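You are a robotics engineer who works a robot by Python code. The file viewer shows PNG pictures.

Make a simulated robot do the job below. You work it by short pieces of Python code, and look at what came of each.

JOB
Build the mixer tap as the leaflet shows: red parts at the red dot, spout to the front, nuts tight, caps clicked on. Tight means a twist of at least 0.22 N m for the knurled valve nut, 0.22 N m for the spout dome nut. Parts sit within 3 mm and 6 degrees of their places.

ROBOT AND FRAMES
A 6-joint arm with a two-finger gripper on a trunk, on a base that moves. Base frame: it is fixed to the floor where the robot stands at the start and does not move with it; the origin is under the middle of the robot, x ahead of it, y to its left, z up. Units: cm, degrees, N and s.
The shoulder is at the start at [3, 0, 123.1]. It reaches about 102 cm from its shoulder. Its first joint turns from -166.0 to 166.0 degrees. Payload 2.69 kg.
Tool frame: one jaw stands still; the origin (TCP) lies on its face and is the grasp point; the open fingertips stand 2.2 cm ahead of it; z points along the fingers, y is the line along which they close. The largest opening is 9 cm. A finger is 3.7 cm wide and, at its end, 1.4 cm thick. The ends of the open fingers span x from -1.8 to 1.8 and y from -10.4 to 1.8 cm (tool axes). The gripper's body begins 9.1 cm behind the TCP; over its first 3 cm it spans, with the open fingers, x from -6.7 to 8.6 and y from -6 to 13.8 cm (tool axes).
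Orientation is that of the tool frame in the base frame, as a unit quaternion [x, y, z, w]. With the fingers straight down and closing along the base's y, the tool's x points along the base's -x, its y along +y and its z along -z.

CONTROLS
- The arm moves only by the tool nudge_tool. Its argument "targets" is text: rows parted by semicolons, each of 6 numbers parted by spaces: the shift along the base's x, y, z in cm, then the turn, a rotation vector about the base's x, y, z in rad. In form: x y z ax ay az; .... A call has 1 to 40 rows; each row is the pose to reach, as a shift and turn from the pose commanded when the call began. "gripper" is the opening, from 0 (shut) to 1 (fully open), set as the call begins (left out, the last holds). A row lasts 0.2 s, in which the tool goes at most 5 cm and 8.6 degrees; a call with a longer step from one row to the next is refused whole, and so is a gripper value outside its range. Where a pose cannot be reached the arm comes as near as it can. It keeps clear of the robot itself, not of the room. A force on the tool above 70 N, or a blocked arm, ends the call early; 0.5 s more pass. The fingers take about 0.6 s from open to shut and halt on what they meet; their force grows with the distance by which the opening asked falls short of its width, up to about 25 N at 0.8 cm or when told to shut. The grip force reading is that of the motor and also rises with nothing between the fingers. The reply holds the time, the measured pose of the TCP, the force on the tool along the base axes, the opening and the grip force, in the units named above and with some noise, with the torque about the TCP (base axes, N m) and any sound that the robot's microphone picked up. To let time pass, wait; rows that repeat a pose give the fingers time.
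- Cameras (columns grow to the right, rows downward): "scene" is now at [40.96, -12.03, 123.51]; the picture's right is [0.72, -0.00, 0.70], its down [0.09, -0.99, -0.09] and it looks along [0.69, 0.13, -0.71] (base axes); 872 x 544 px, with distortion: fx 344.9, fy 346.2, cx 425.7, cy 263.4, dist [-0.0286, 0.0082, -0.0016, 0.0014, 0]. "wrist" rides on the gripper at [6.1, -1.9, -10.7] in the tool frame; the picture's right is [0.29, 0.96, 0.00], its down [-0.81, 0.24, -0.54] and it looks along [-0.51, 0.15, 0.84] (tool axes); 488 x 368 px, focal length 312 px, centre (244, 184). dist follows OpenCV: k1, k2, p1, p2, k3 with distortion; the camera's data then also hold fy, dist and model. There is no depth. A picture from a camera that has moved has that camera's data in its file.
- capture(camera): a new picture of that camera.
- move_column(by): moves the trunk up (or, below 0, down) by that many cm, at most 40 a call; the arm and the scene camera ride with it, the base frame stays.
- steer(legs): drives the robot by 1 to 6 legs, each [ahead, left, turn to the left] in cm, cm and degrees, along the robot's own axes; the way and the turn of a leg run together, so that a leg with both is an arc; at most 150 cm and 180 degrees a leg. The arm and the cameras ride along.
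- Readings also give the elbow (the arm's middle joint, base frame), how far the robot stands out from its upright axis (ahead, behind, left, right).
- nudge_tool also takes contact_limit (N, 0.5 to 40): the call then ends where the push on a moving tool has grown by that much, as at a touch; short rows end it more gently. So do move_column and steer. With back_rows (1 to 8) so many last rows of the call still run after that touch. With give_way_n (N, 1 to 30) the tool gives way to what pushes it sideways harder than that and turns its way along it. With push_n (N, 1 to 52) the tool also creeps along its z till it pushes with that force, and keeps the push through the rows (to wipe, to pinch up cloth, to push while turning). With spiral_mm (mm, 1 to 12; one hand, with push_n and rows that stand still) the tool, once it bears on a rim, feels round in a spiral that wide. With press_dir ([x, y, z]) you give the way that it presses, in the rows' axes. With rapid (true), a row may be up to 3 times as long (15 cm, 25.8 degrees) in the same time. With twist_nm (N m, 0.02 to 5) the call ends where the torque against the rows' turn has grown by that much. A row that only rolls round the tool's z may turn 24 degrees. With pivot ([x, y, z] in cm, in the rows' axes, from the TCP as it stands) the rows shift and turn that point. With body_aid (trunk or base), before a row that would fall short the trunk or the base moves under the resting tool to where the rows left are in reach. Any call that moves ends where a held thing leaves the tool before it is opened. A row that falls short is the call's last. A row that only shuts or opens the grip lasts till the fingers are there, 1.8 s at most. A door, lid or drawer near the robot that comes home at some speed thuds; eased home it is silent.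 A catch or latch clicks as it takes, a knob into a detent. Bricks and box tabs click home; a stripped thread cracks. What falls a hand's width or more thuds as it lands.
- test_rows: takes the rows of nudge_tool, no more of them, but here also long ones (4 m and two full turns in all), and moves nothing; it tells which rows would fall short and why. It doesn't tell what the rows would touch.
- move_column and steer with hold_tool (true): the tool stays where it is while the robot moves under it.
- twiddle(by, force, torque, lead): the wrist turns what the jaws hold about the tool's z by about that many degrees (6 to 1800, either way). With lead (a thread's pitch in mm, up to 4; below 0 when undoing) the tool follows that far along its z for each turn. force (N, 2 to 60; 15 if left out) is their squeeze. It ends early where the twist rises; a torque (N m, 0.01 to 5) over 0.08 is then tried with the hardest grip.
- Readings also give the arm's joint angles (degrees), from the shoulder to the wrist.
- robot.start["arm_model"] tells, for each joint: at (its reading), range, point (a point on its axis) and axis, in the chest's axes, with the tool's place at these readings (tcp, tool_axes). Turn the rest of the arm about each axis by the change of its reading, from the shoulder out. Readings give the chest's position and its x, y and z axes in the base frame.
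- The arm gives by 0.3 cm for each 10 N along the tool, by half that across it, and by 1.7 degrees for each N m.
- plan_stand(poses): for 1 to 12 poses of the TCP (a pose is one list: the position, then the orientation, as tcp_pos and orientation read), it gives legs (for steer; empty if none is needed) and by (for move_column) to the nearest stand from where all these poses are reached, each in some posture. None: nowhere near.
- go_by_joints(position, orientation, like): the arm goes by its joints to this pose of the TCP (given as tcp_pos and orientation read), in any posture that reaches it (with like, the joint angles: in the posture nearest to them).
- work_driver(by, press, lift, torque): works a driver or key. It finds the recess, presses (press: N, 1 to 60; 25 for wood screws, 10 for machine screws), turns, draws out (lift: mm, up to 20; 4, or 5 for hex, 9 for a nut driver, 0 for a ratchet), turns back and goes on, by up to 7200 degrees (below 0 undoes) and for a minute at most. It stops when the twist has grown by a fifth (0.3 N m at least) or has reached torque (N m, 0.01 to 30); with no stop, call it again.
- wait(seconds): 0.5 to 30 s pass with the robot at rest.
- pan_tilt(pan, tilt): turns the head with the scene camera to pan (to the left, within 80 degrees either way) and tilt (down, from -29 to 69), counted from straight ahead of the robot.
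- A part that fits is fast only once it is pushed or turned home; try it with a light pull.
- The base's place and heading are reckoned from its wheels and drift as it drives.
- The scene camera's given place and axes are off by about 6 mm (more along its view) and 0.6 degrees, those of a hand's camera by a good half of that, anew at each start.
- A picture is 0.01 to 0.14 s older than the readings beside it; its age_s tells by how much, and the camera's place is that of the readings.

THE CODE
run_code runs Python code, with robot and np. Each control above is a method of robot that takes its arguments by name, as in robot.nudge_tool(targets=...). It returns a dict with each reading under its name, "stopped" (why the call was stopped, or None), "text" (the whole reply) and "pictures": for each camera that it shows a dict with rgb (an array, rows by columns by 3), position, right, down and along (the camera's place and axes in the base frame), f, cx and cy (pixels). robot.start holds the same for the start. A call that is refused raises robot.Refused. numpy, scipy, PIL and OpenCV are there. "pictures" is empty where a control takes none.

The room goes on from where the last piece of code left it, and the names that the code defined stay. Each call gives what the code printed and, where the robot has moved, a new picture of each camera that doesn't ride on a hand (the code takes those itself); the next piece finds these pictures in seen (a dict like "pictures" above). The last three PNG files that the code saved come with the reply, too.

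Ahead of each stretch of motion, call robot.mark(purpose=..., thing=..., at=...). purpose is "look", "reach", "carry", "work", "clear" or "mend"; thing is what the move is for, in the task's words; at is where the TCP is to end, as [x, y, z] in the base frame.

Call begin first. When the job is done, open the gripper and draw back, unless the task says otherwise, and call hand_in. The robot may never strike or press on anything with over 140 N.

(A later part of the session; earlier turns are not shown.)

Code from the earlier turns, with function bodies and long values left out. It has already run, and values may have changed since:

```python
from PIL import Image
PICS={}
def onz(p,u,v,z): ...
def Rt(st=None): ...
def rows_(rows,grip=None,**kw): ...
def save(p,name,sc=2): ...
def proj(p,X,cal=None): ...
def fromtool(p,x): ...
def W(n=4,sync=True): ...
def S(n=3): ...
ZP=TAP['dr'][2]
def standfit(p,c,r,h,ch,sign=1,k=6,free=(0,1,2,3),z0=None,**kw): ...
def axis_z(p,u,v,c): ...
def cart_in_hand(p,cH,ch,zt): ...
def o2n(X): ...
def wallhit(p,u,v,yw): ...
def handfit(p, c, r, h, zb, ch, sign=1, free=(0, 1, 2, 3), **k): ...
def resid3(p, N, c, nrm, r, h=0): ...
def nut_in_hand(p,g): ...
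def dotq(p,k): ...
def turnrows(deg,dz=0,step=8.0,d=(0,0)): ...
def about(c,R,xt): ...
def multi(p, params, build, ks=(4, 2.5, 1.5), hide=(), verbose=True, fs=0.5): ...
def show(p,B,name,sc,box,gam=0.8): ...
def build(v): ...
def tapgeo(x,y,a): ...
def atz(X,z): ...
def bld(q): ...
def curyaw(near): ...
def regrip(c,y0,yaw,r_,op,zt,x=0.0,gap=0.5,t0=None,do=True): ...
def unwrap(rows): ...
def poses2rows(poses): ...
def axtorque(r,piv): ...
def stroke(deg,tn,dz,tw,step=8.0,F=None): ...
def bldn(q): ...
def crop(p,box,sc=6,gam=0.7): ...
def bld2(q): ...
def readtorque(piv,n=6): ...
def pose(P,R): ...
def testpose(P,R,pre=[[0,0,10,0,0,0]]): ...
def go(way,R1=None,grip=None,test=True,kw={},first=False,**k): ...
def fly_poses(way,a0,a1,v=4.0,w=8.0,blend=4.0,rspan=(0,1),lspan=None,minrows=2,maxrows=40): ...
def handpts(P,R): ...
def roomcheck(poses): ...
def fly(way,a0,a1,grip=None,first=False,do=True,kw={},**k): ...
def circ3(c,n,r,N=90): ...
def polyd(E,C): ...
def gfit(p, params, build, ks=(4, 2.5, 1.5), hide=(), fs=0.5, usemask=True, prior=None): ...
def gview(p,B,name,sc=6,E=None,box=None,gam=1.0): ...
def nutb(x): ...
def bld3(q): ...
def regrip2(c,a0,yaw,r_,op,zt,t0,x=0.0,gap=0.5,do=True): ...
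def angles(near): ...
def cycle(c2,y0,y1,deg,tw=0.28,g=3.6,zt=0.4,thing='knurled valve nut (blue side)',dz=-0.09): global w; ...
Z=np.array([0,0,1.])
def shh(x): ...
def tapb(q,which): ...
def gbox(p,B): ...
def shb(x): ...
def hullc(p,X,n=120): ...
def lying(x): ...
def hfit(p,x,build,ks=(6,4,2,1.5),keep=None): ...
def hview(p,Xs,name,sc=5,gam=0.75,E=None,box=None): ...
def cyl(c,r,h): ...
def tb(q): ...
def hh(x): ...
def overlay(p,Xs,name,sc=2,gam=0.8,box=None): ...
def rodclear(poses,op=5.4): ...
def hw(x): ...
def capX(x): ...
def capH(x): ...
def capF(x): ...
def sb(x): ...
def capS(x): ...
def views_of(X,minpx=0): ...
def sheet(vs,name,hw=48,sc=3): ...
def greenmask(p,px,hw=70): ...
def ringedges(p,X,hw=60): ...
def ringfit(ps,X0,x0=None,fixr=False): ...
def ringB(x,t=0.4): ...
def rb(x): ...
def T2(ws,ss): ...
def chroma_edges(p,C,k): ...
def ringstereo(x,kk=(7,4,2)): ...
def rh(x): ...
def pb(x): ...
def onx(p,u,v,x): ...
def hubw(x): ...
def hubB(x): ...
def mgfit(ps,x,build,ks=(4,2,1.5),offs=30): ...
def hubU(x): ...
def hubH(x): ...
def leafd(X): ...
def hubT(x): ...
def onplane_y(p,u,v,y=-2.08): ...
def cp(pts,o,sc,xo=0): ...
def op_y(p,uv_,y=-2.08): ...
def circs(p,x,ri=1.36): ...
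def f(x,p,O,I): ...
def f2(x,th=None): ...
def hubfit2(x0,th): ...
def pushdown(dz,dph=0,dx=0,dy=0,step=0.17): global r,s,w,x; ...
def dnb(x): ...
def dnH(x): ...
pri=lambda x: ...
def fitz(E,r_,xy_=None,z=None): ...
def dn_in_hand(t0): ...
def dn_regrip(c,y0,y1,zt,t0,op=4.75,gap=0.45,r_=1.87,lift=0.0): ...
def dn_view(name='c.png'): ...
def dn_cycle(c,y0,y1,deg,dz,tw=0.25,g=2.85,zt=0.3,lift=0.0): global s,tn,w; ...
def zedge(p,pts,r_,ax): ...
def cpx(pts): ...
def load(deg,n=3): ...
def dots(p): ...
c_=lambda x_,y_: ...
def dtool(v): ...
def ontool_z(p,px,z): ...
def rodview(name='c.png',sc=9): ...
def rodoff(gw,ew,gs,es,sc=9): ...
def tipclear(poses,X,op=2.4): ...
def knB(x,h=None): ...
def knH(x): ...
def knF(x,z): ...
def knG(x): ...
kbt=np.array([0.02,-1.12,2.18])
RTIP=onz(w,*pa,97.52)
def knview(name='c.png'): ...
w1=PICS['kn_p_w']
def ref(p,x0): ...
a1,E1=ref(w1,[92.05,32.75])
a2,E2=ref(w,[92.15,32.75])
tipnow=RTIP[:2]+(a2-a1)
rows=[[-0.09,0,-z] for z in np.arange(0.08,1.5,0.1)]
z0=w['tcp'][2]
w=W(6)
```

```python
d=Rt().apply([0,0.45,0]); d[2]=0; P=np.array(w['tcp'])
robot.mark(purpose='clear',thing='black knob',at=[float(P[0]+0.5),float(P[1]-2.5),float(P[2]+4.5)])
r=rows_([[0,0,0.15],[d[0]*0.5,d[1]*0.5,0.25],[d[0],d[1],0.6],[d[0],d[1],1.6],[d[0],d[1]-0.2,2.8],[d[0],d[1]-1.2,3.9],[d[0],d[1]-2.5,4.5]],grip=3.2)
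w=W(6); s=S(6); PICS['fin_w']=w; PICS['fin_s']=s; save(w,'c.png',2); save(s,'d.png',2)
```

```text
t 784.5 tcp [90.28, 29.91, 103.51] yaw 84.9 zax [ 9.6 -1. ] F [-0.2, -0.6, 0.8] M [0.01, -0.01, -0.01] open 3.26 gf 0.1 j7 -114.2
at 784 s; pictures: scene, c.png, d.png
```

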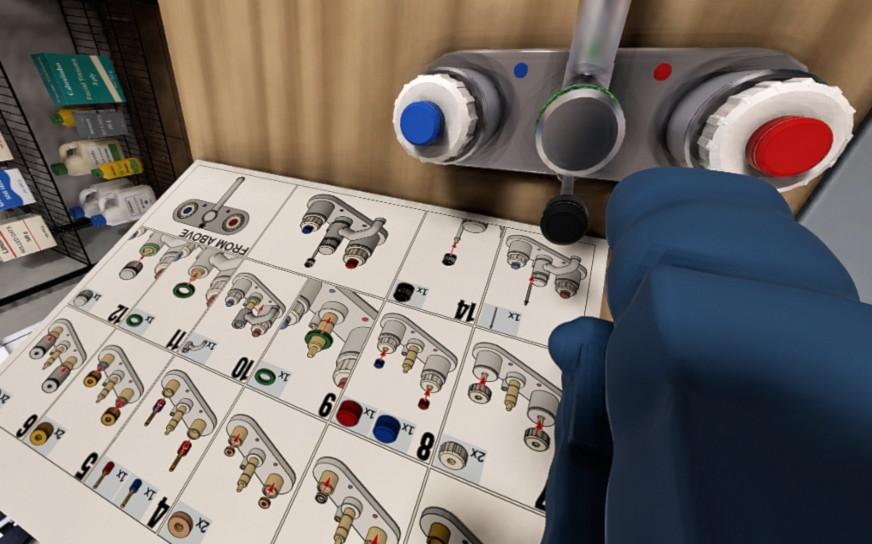

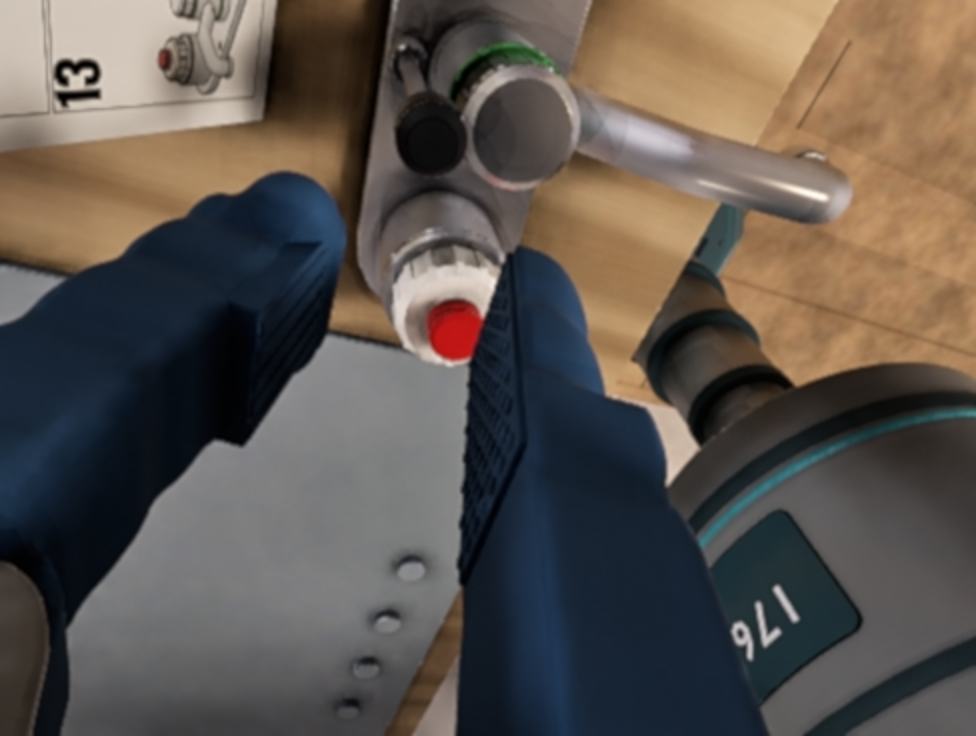

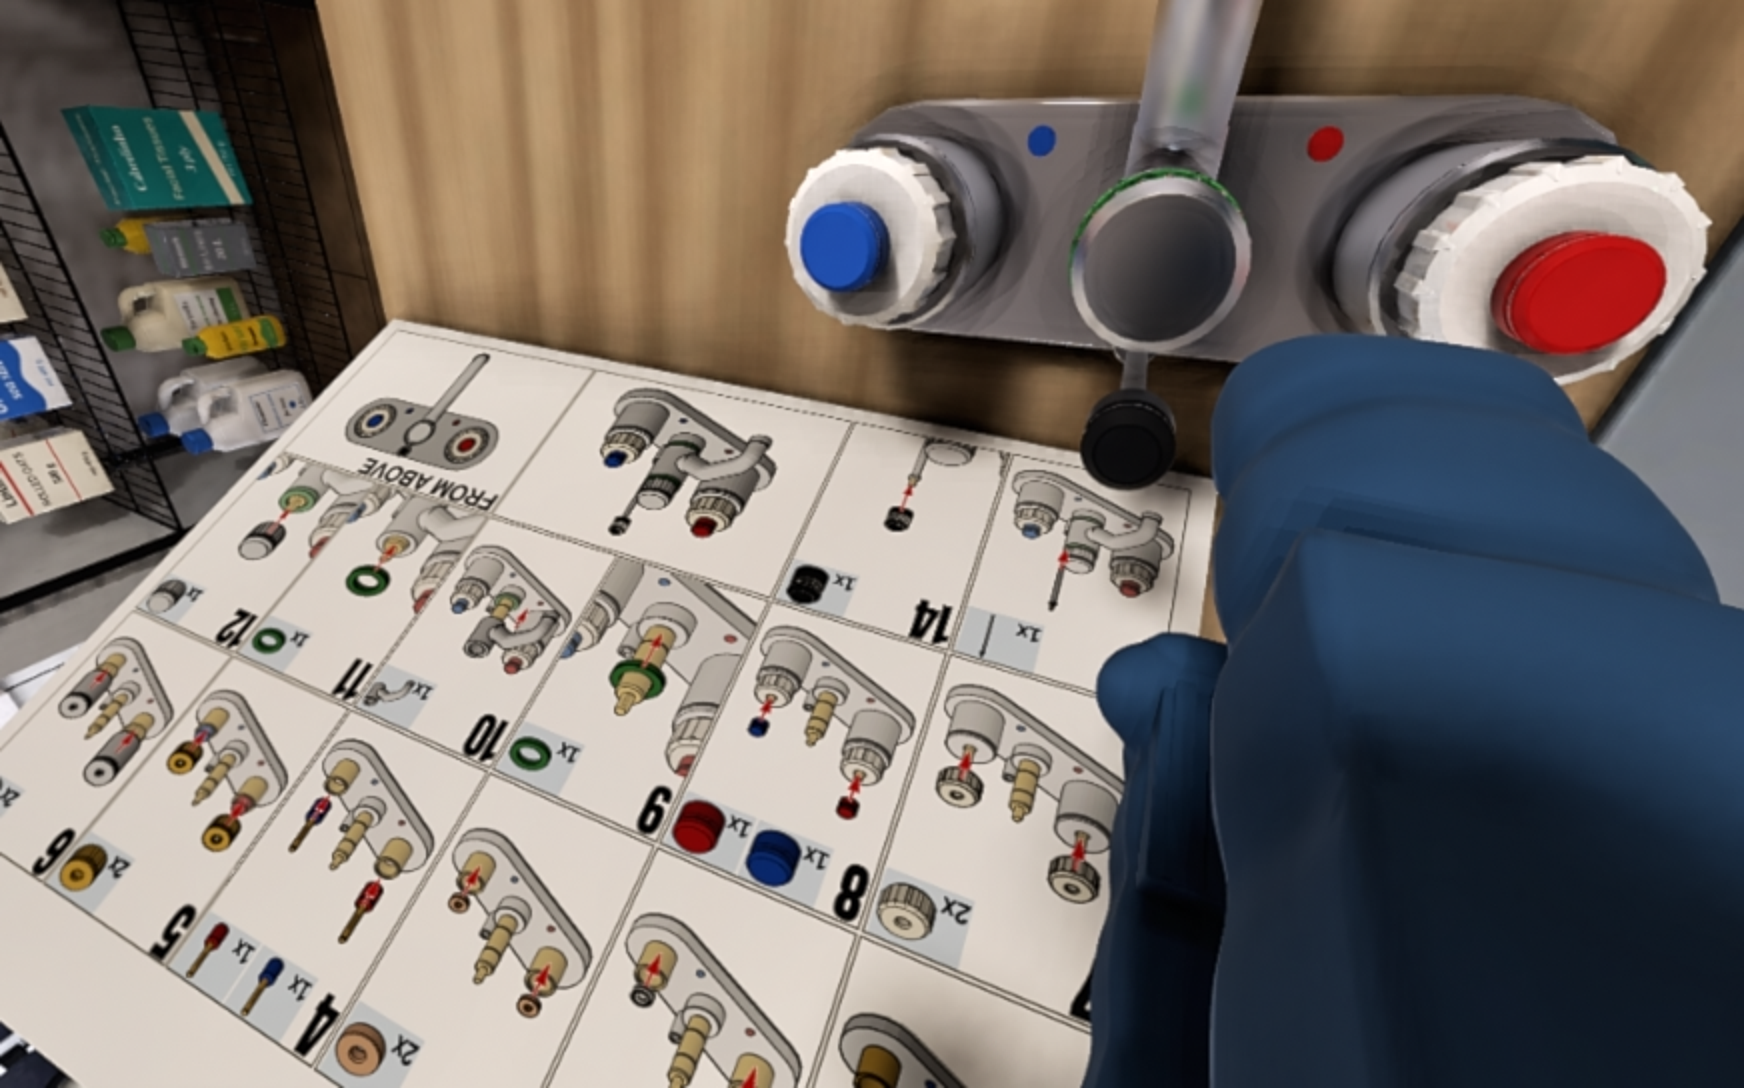

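```python
Image.fromarray(crop(w,(185,0,440,125),6,0.6)).save('c.png')
dr=onz(s,1326/2-.25,143/2-.25,ZP); db=onz(s,1042/2-.25,140/2-.25,ZP); front=np.degrees(np.arctan2(*(db-dr)[[1,0]]))-90; print('front',front)
rc=onz(s,1586/2,295/2,94.5); bc=onz(s,837/2,246/2,94.5); print('caps axis',np.degrees(np.arctan2(*(bc-rc)[[1,0]]))-90)
nt=onz(s,1160/2,265/2,95.05); t1=onz(s,1210/2,1,93.9); print('scene: spout bearing',np.degrees(np.arctan2(*(t1-nt)[[1,0]])),t1-nt)
nw=onz(w,521/2,134/2,95.05); t2=onz(w,822/2,193/2,92.95); print('wrist: spout bearing',np.degrees(np.arctan2(*(t2-nw)[[1,0]])),t2-nw)
kk=gfit(w,[89.0,32.7],lambda x:[(np.array([x[0],x[1],96.8+1.1]),Z,0.876,(170,85))],ks=(4,2,1.5),usemask=False)
gg=gfit(w,[88.95,32.9],lambda x:[(np.array([x[0],x[1],88.5]),Z,0.74,(0,100))],ks=(3,2,1.5),usemask=False)
print('knob',kk,'guide',gg,'nut',nw, 'knob - place', kk-(nw[:2]-2.965*np.array([np.cos(np.radians(front)),np.sin(np.radians(front))])))
gview(w,[(atz(kk,97.9),Z,0.876,None),(atz(gg,88.5),Z,0.74,None),(atz(nw,95.05),Z,1.535,None)],'d.png',8,gam=0.55)
```

```text
front -1.8810201920292968
caps axis -2.0677692489705635
scene: spout bearing -1.5075269548631332 [ 4.795 -0.126 -1.15 ]
wrist: spout bearing -2.8496810347713706 [12.543 -0.624 -2.1  ]
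gfit [89.063 32.794] [42] med 0.14
gfit [88.83 33.12] [39] med 0.35
knob [89.063 32.794] guide [88.83 33.12] nut [92.026 32.668 95.05 ] knob - place [0.    0.029]
at 784 s; pictures: c.png, d.png
```

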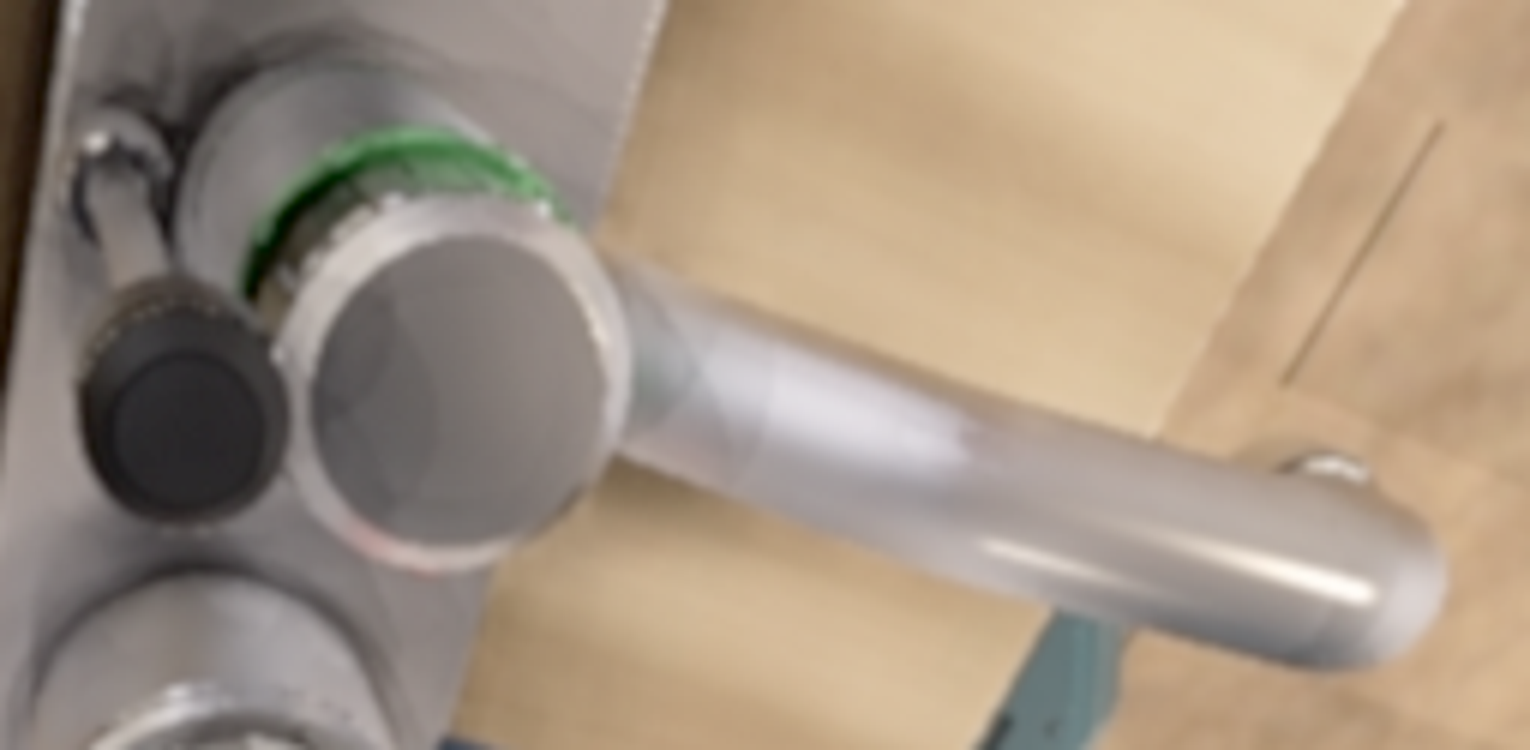

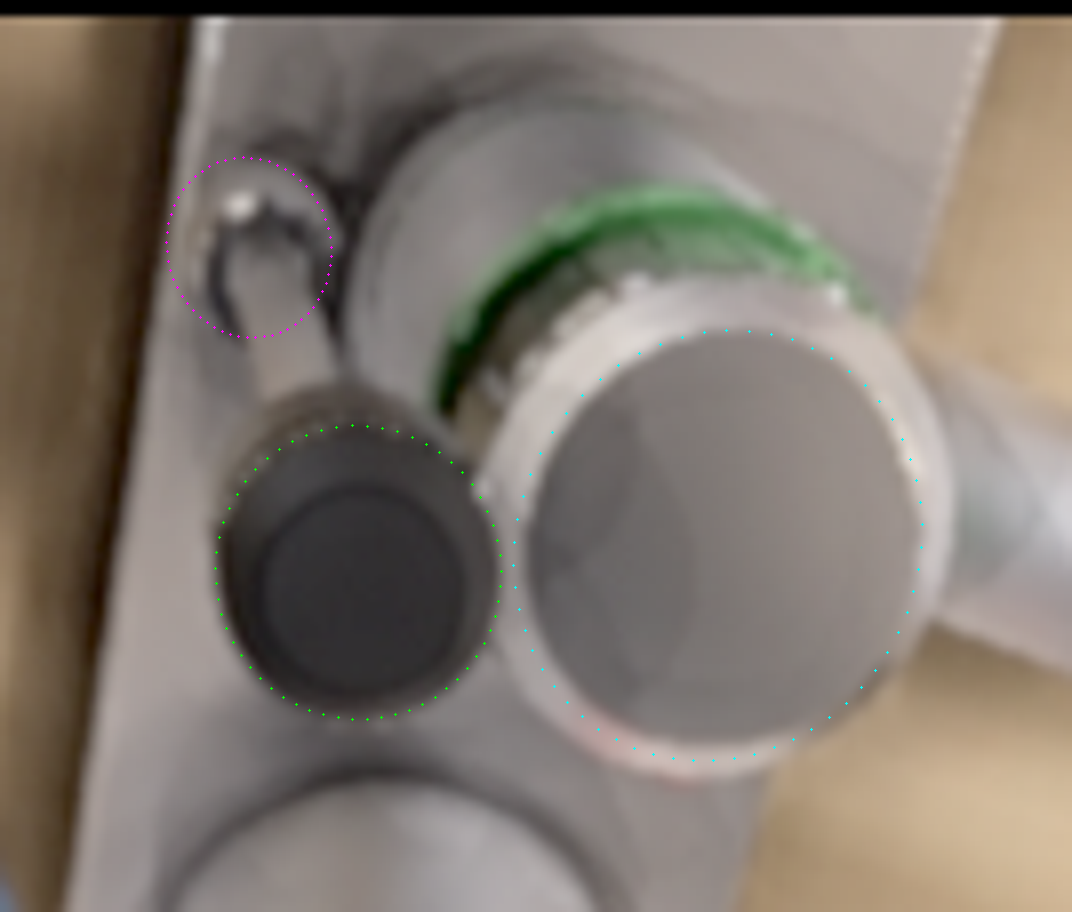

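```python
Pe=np.array([91.0,6.0,97.5]); P=np.array(w['tcp'])
robot.mark(purpose='clear',thing='mixer tap',at=[float(v) for v in Pe])
r=fly([atz(P+[0.3,-12,0],103.0),Pe],(85,9.5,0),(52,9.5,0),grip=9.0,v=4.0,blend=5.0,rspan=(0.15,0.95))
w=W(6); s=S(8); PICS['fin2_s']=s; save(s,'c.png',2)
q=proj(s,np.array([[91,32.7,92.5]]))[0].astype(int); print(q); Image.fromarray(crop(s,(max(q[0]-130,0),q[1]-130,q[0]+150,min(q[1]+130,544)),5,0.75)).save('d.png')
```

```text
8 rows; wall, leaflet (np.float64(23.8), np.float64(10.3)) 
t 787.2 tcp [91.05, 5.89, 97.37] yaw 52.0 zax [ 7.3 -5.7] F [0.7, -0.8, 0.1] M [0.03, -0.03, -0.05] open 8.97 gf 0.1 j7 -70.2  
[260 361]
at 787 s; pictures: scene, c.png, d.png
```

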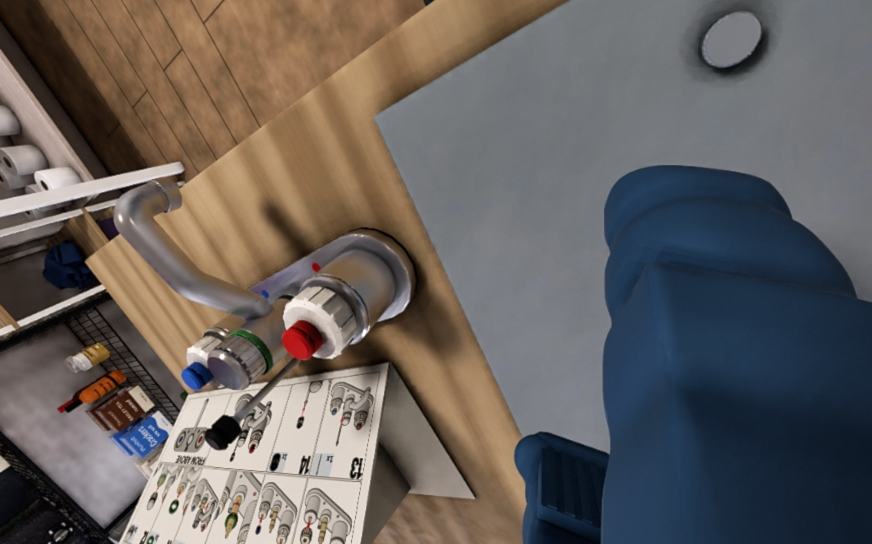

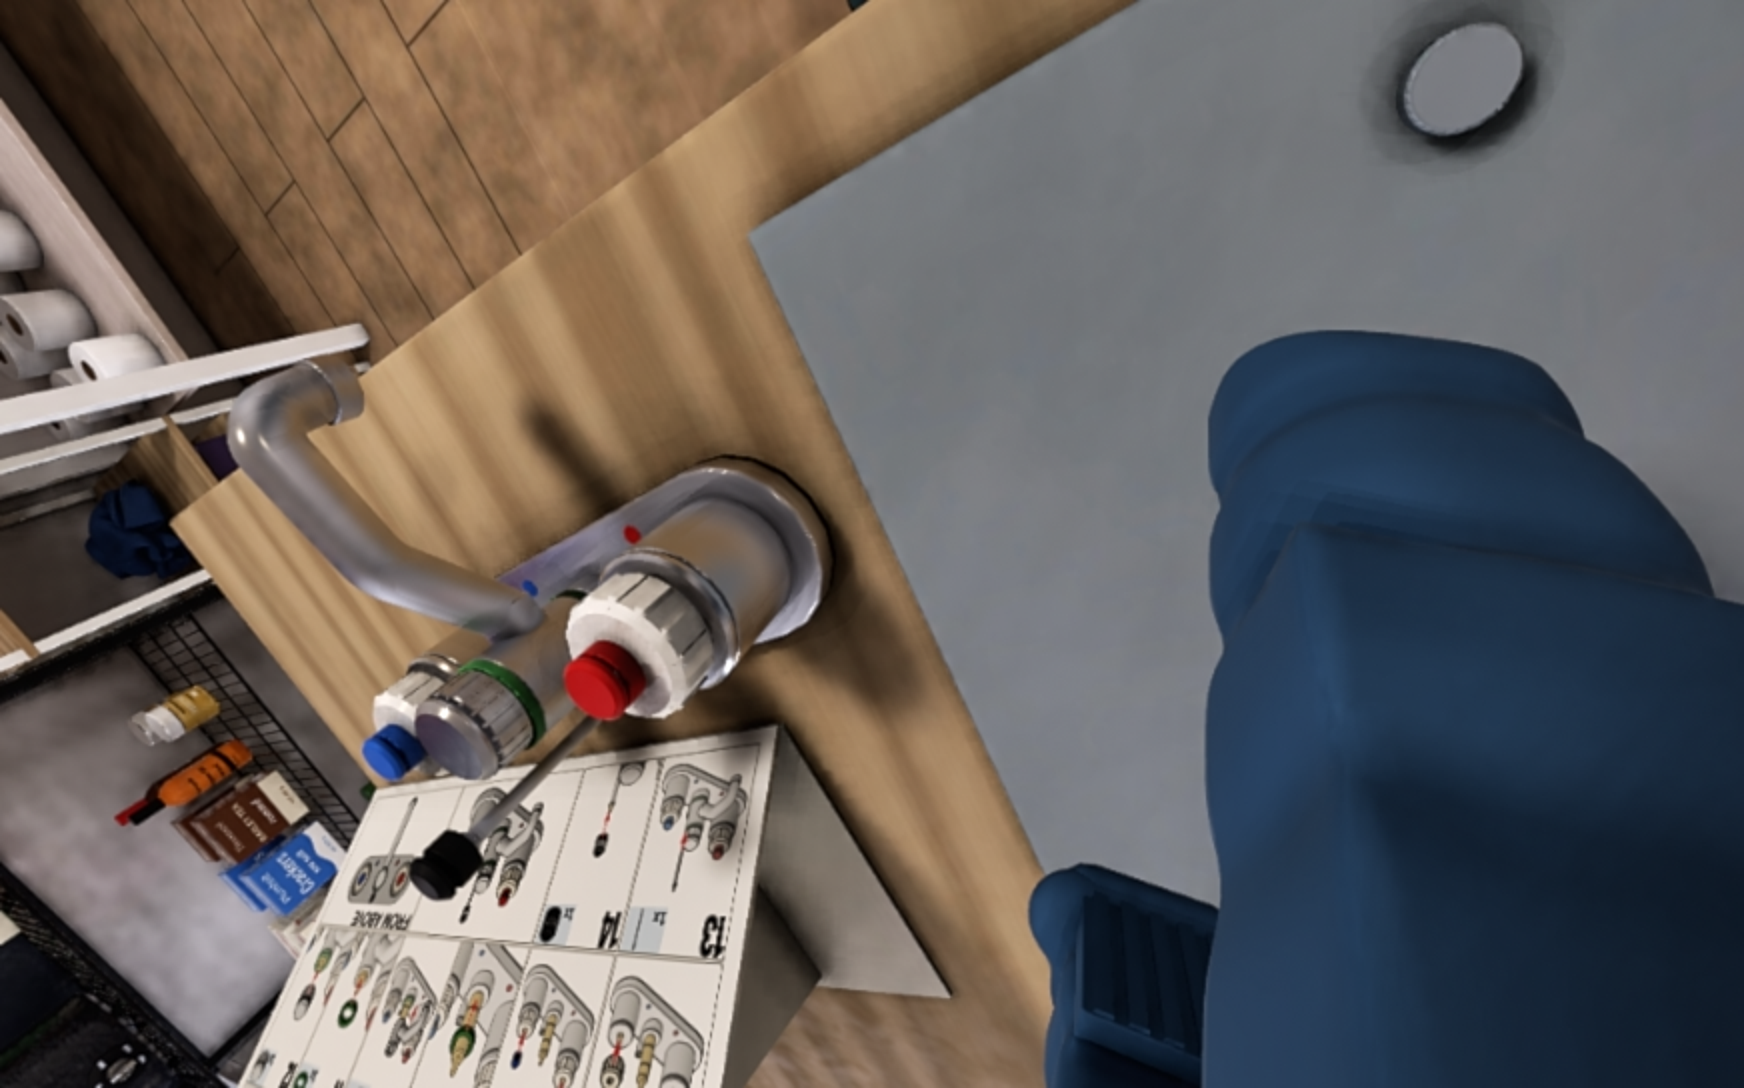

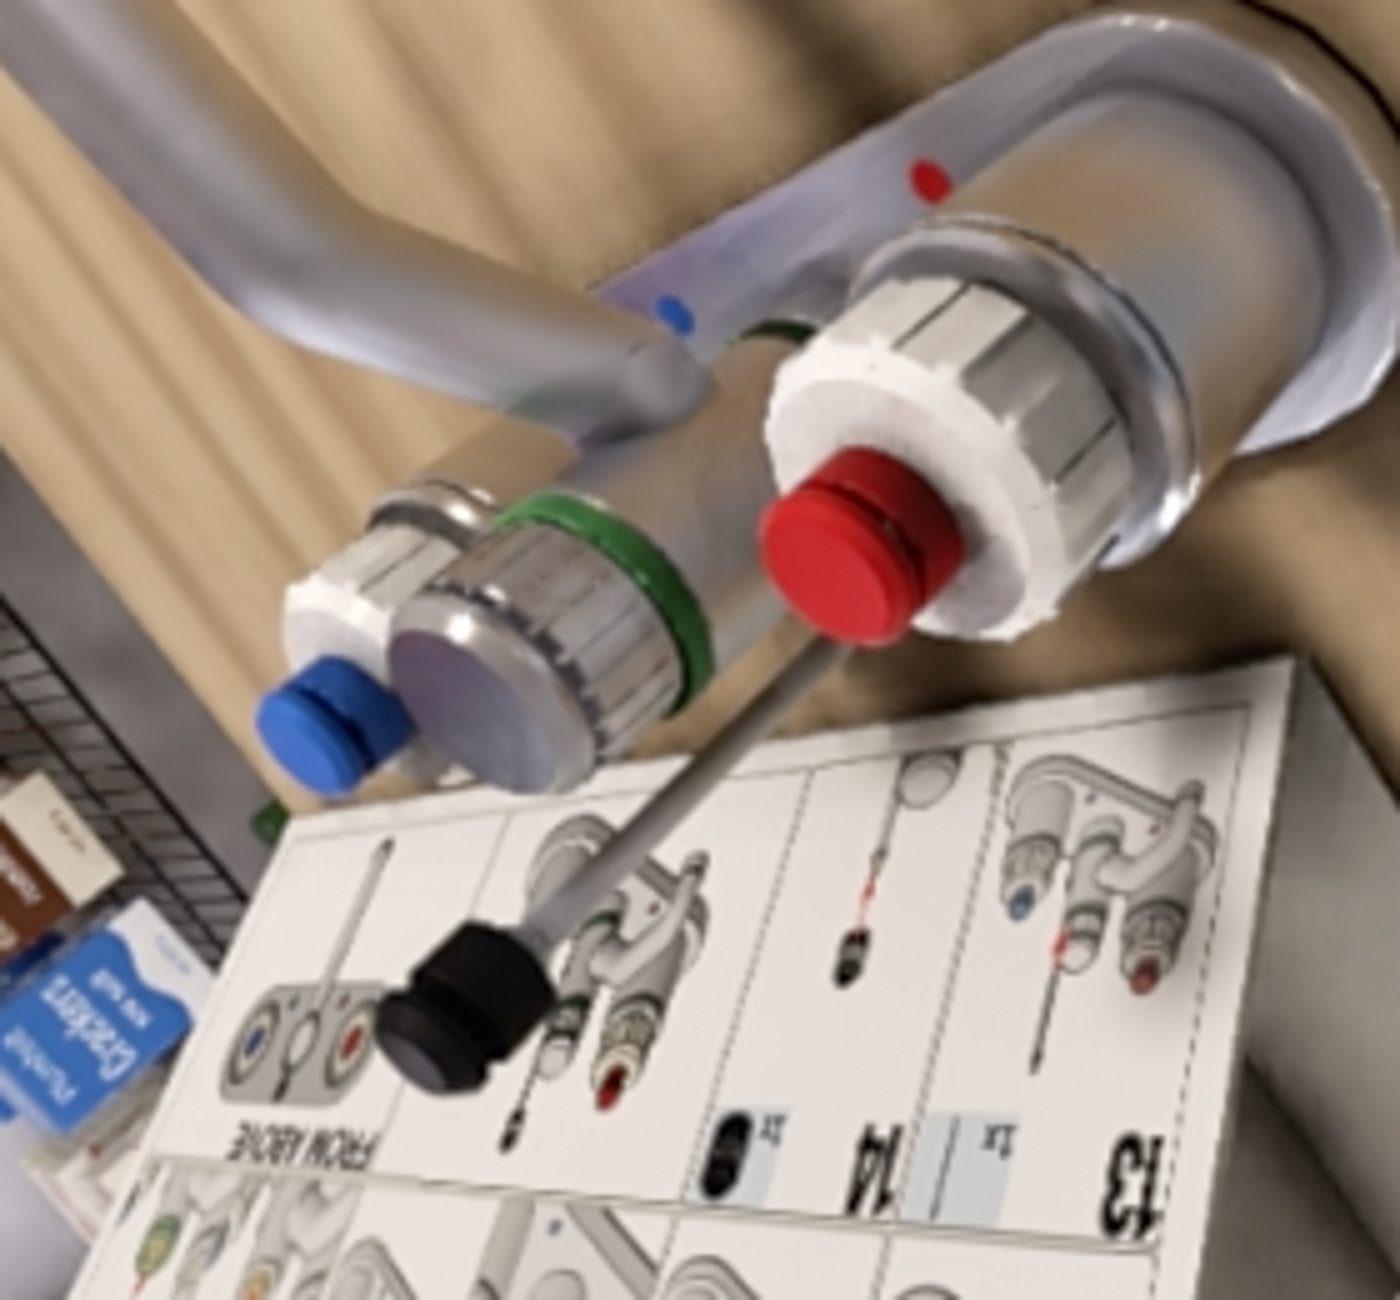

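Request:
hand_in()

```text
Handed in.
```

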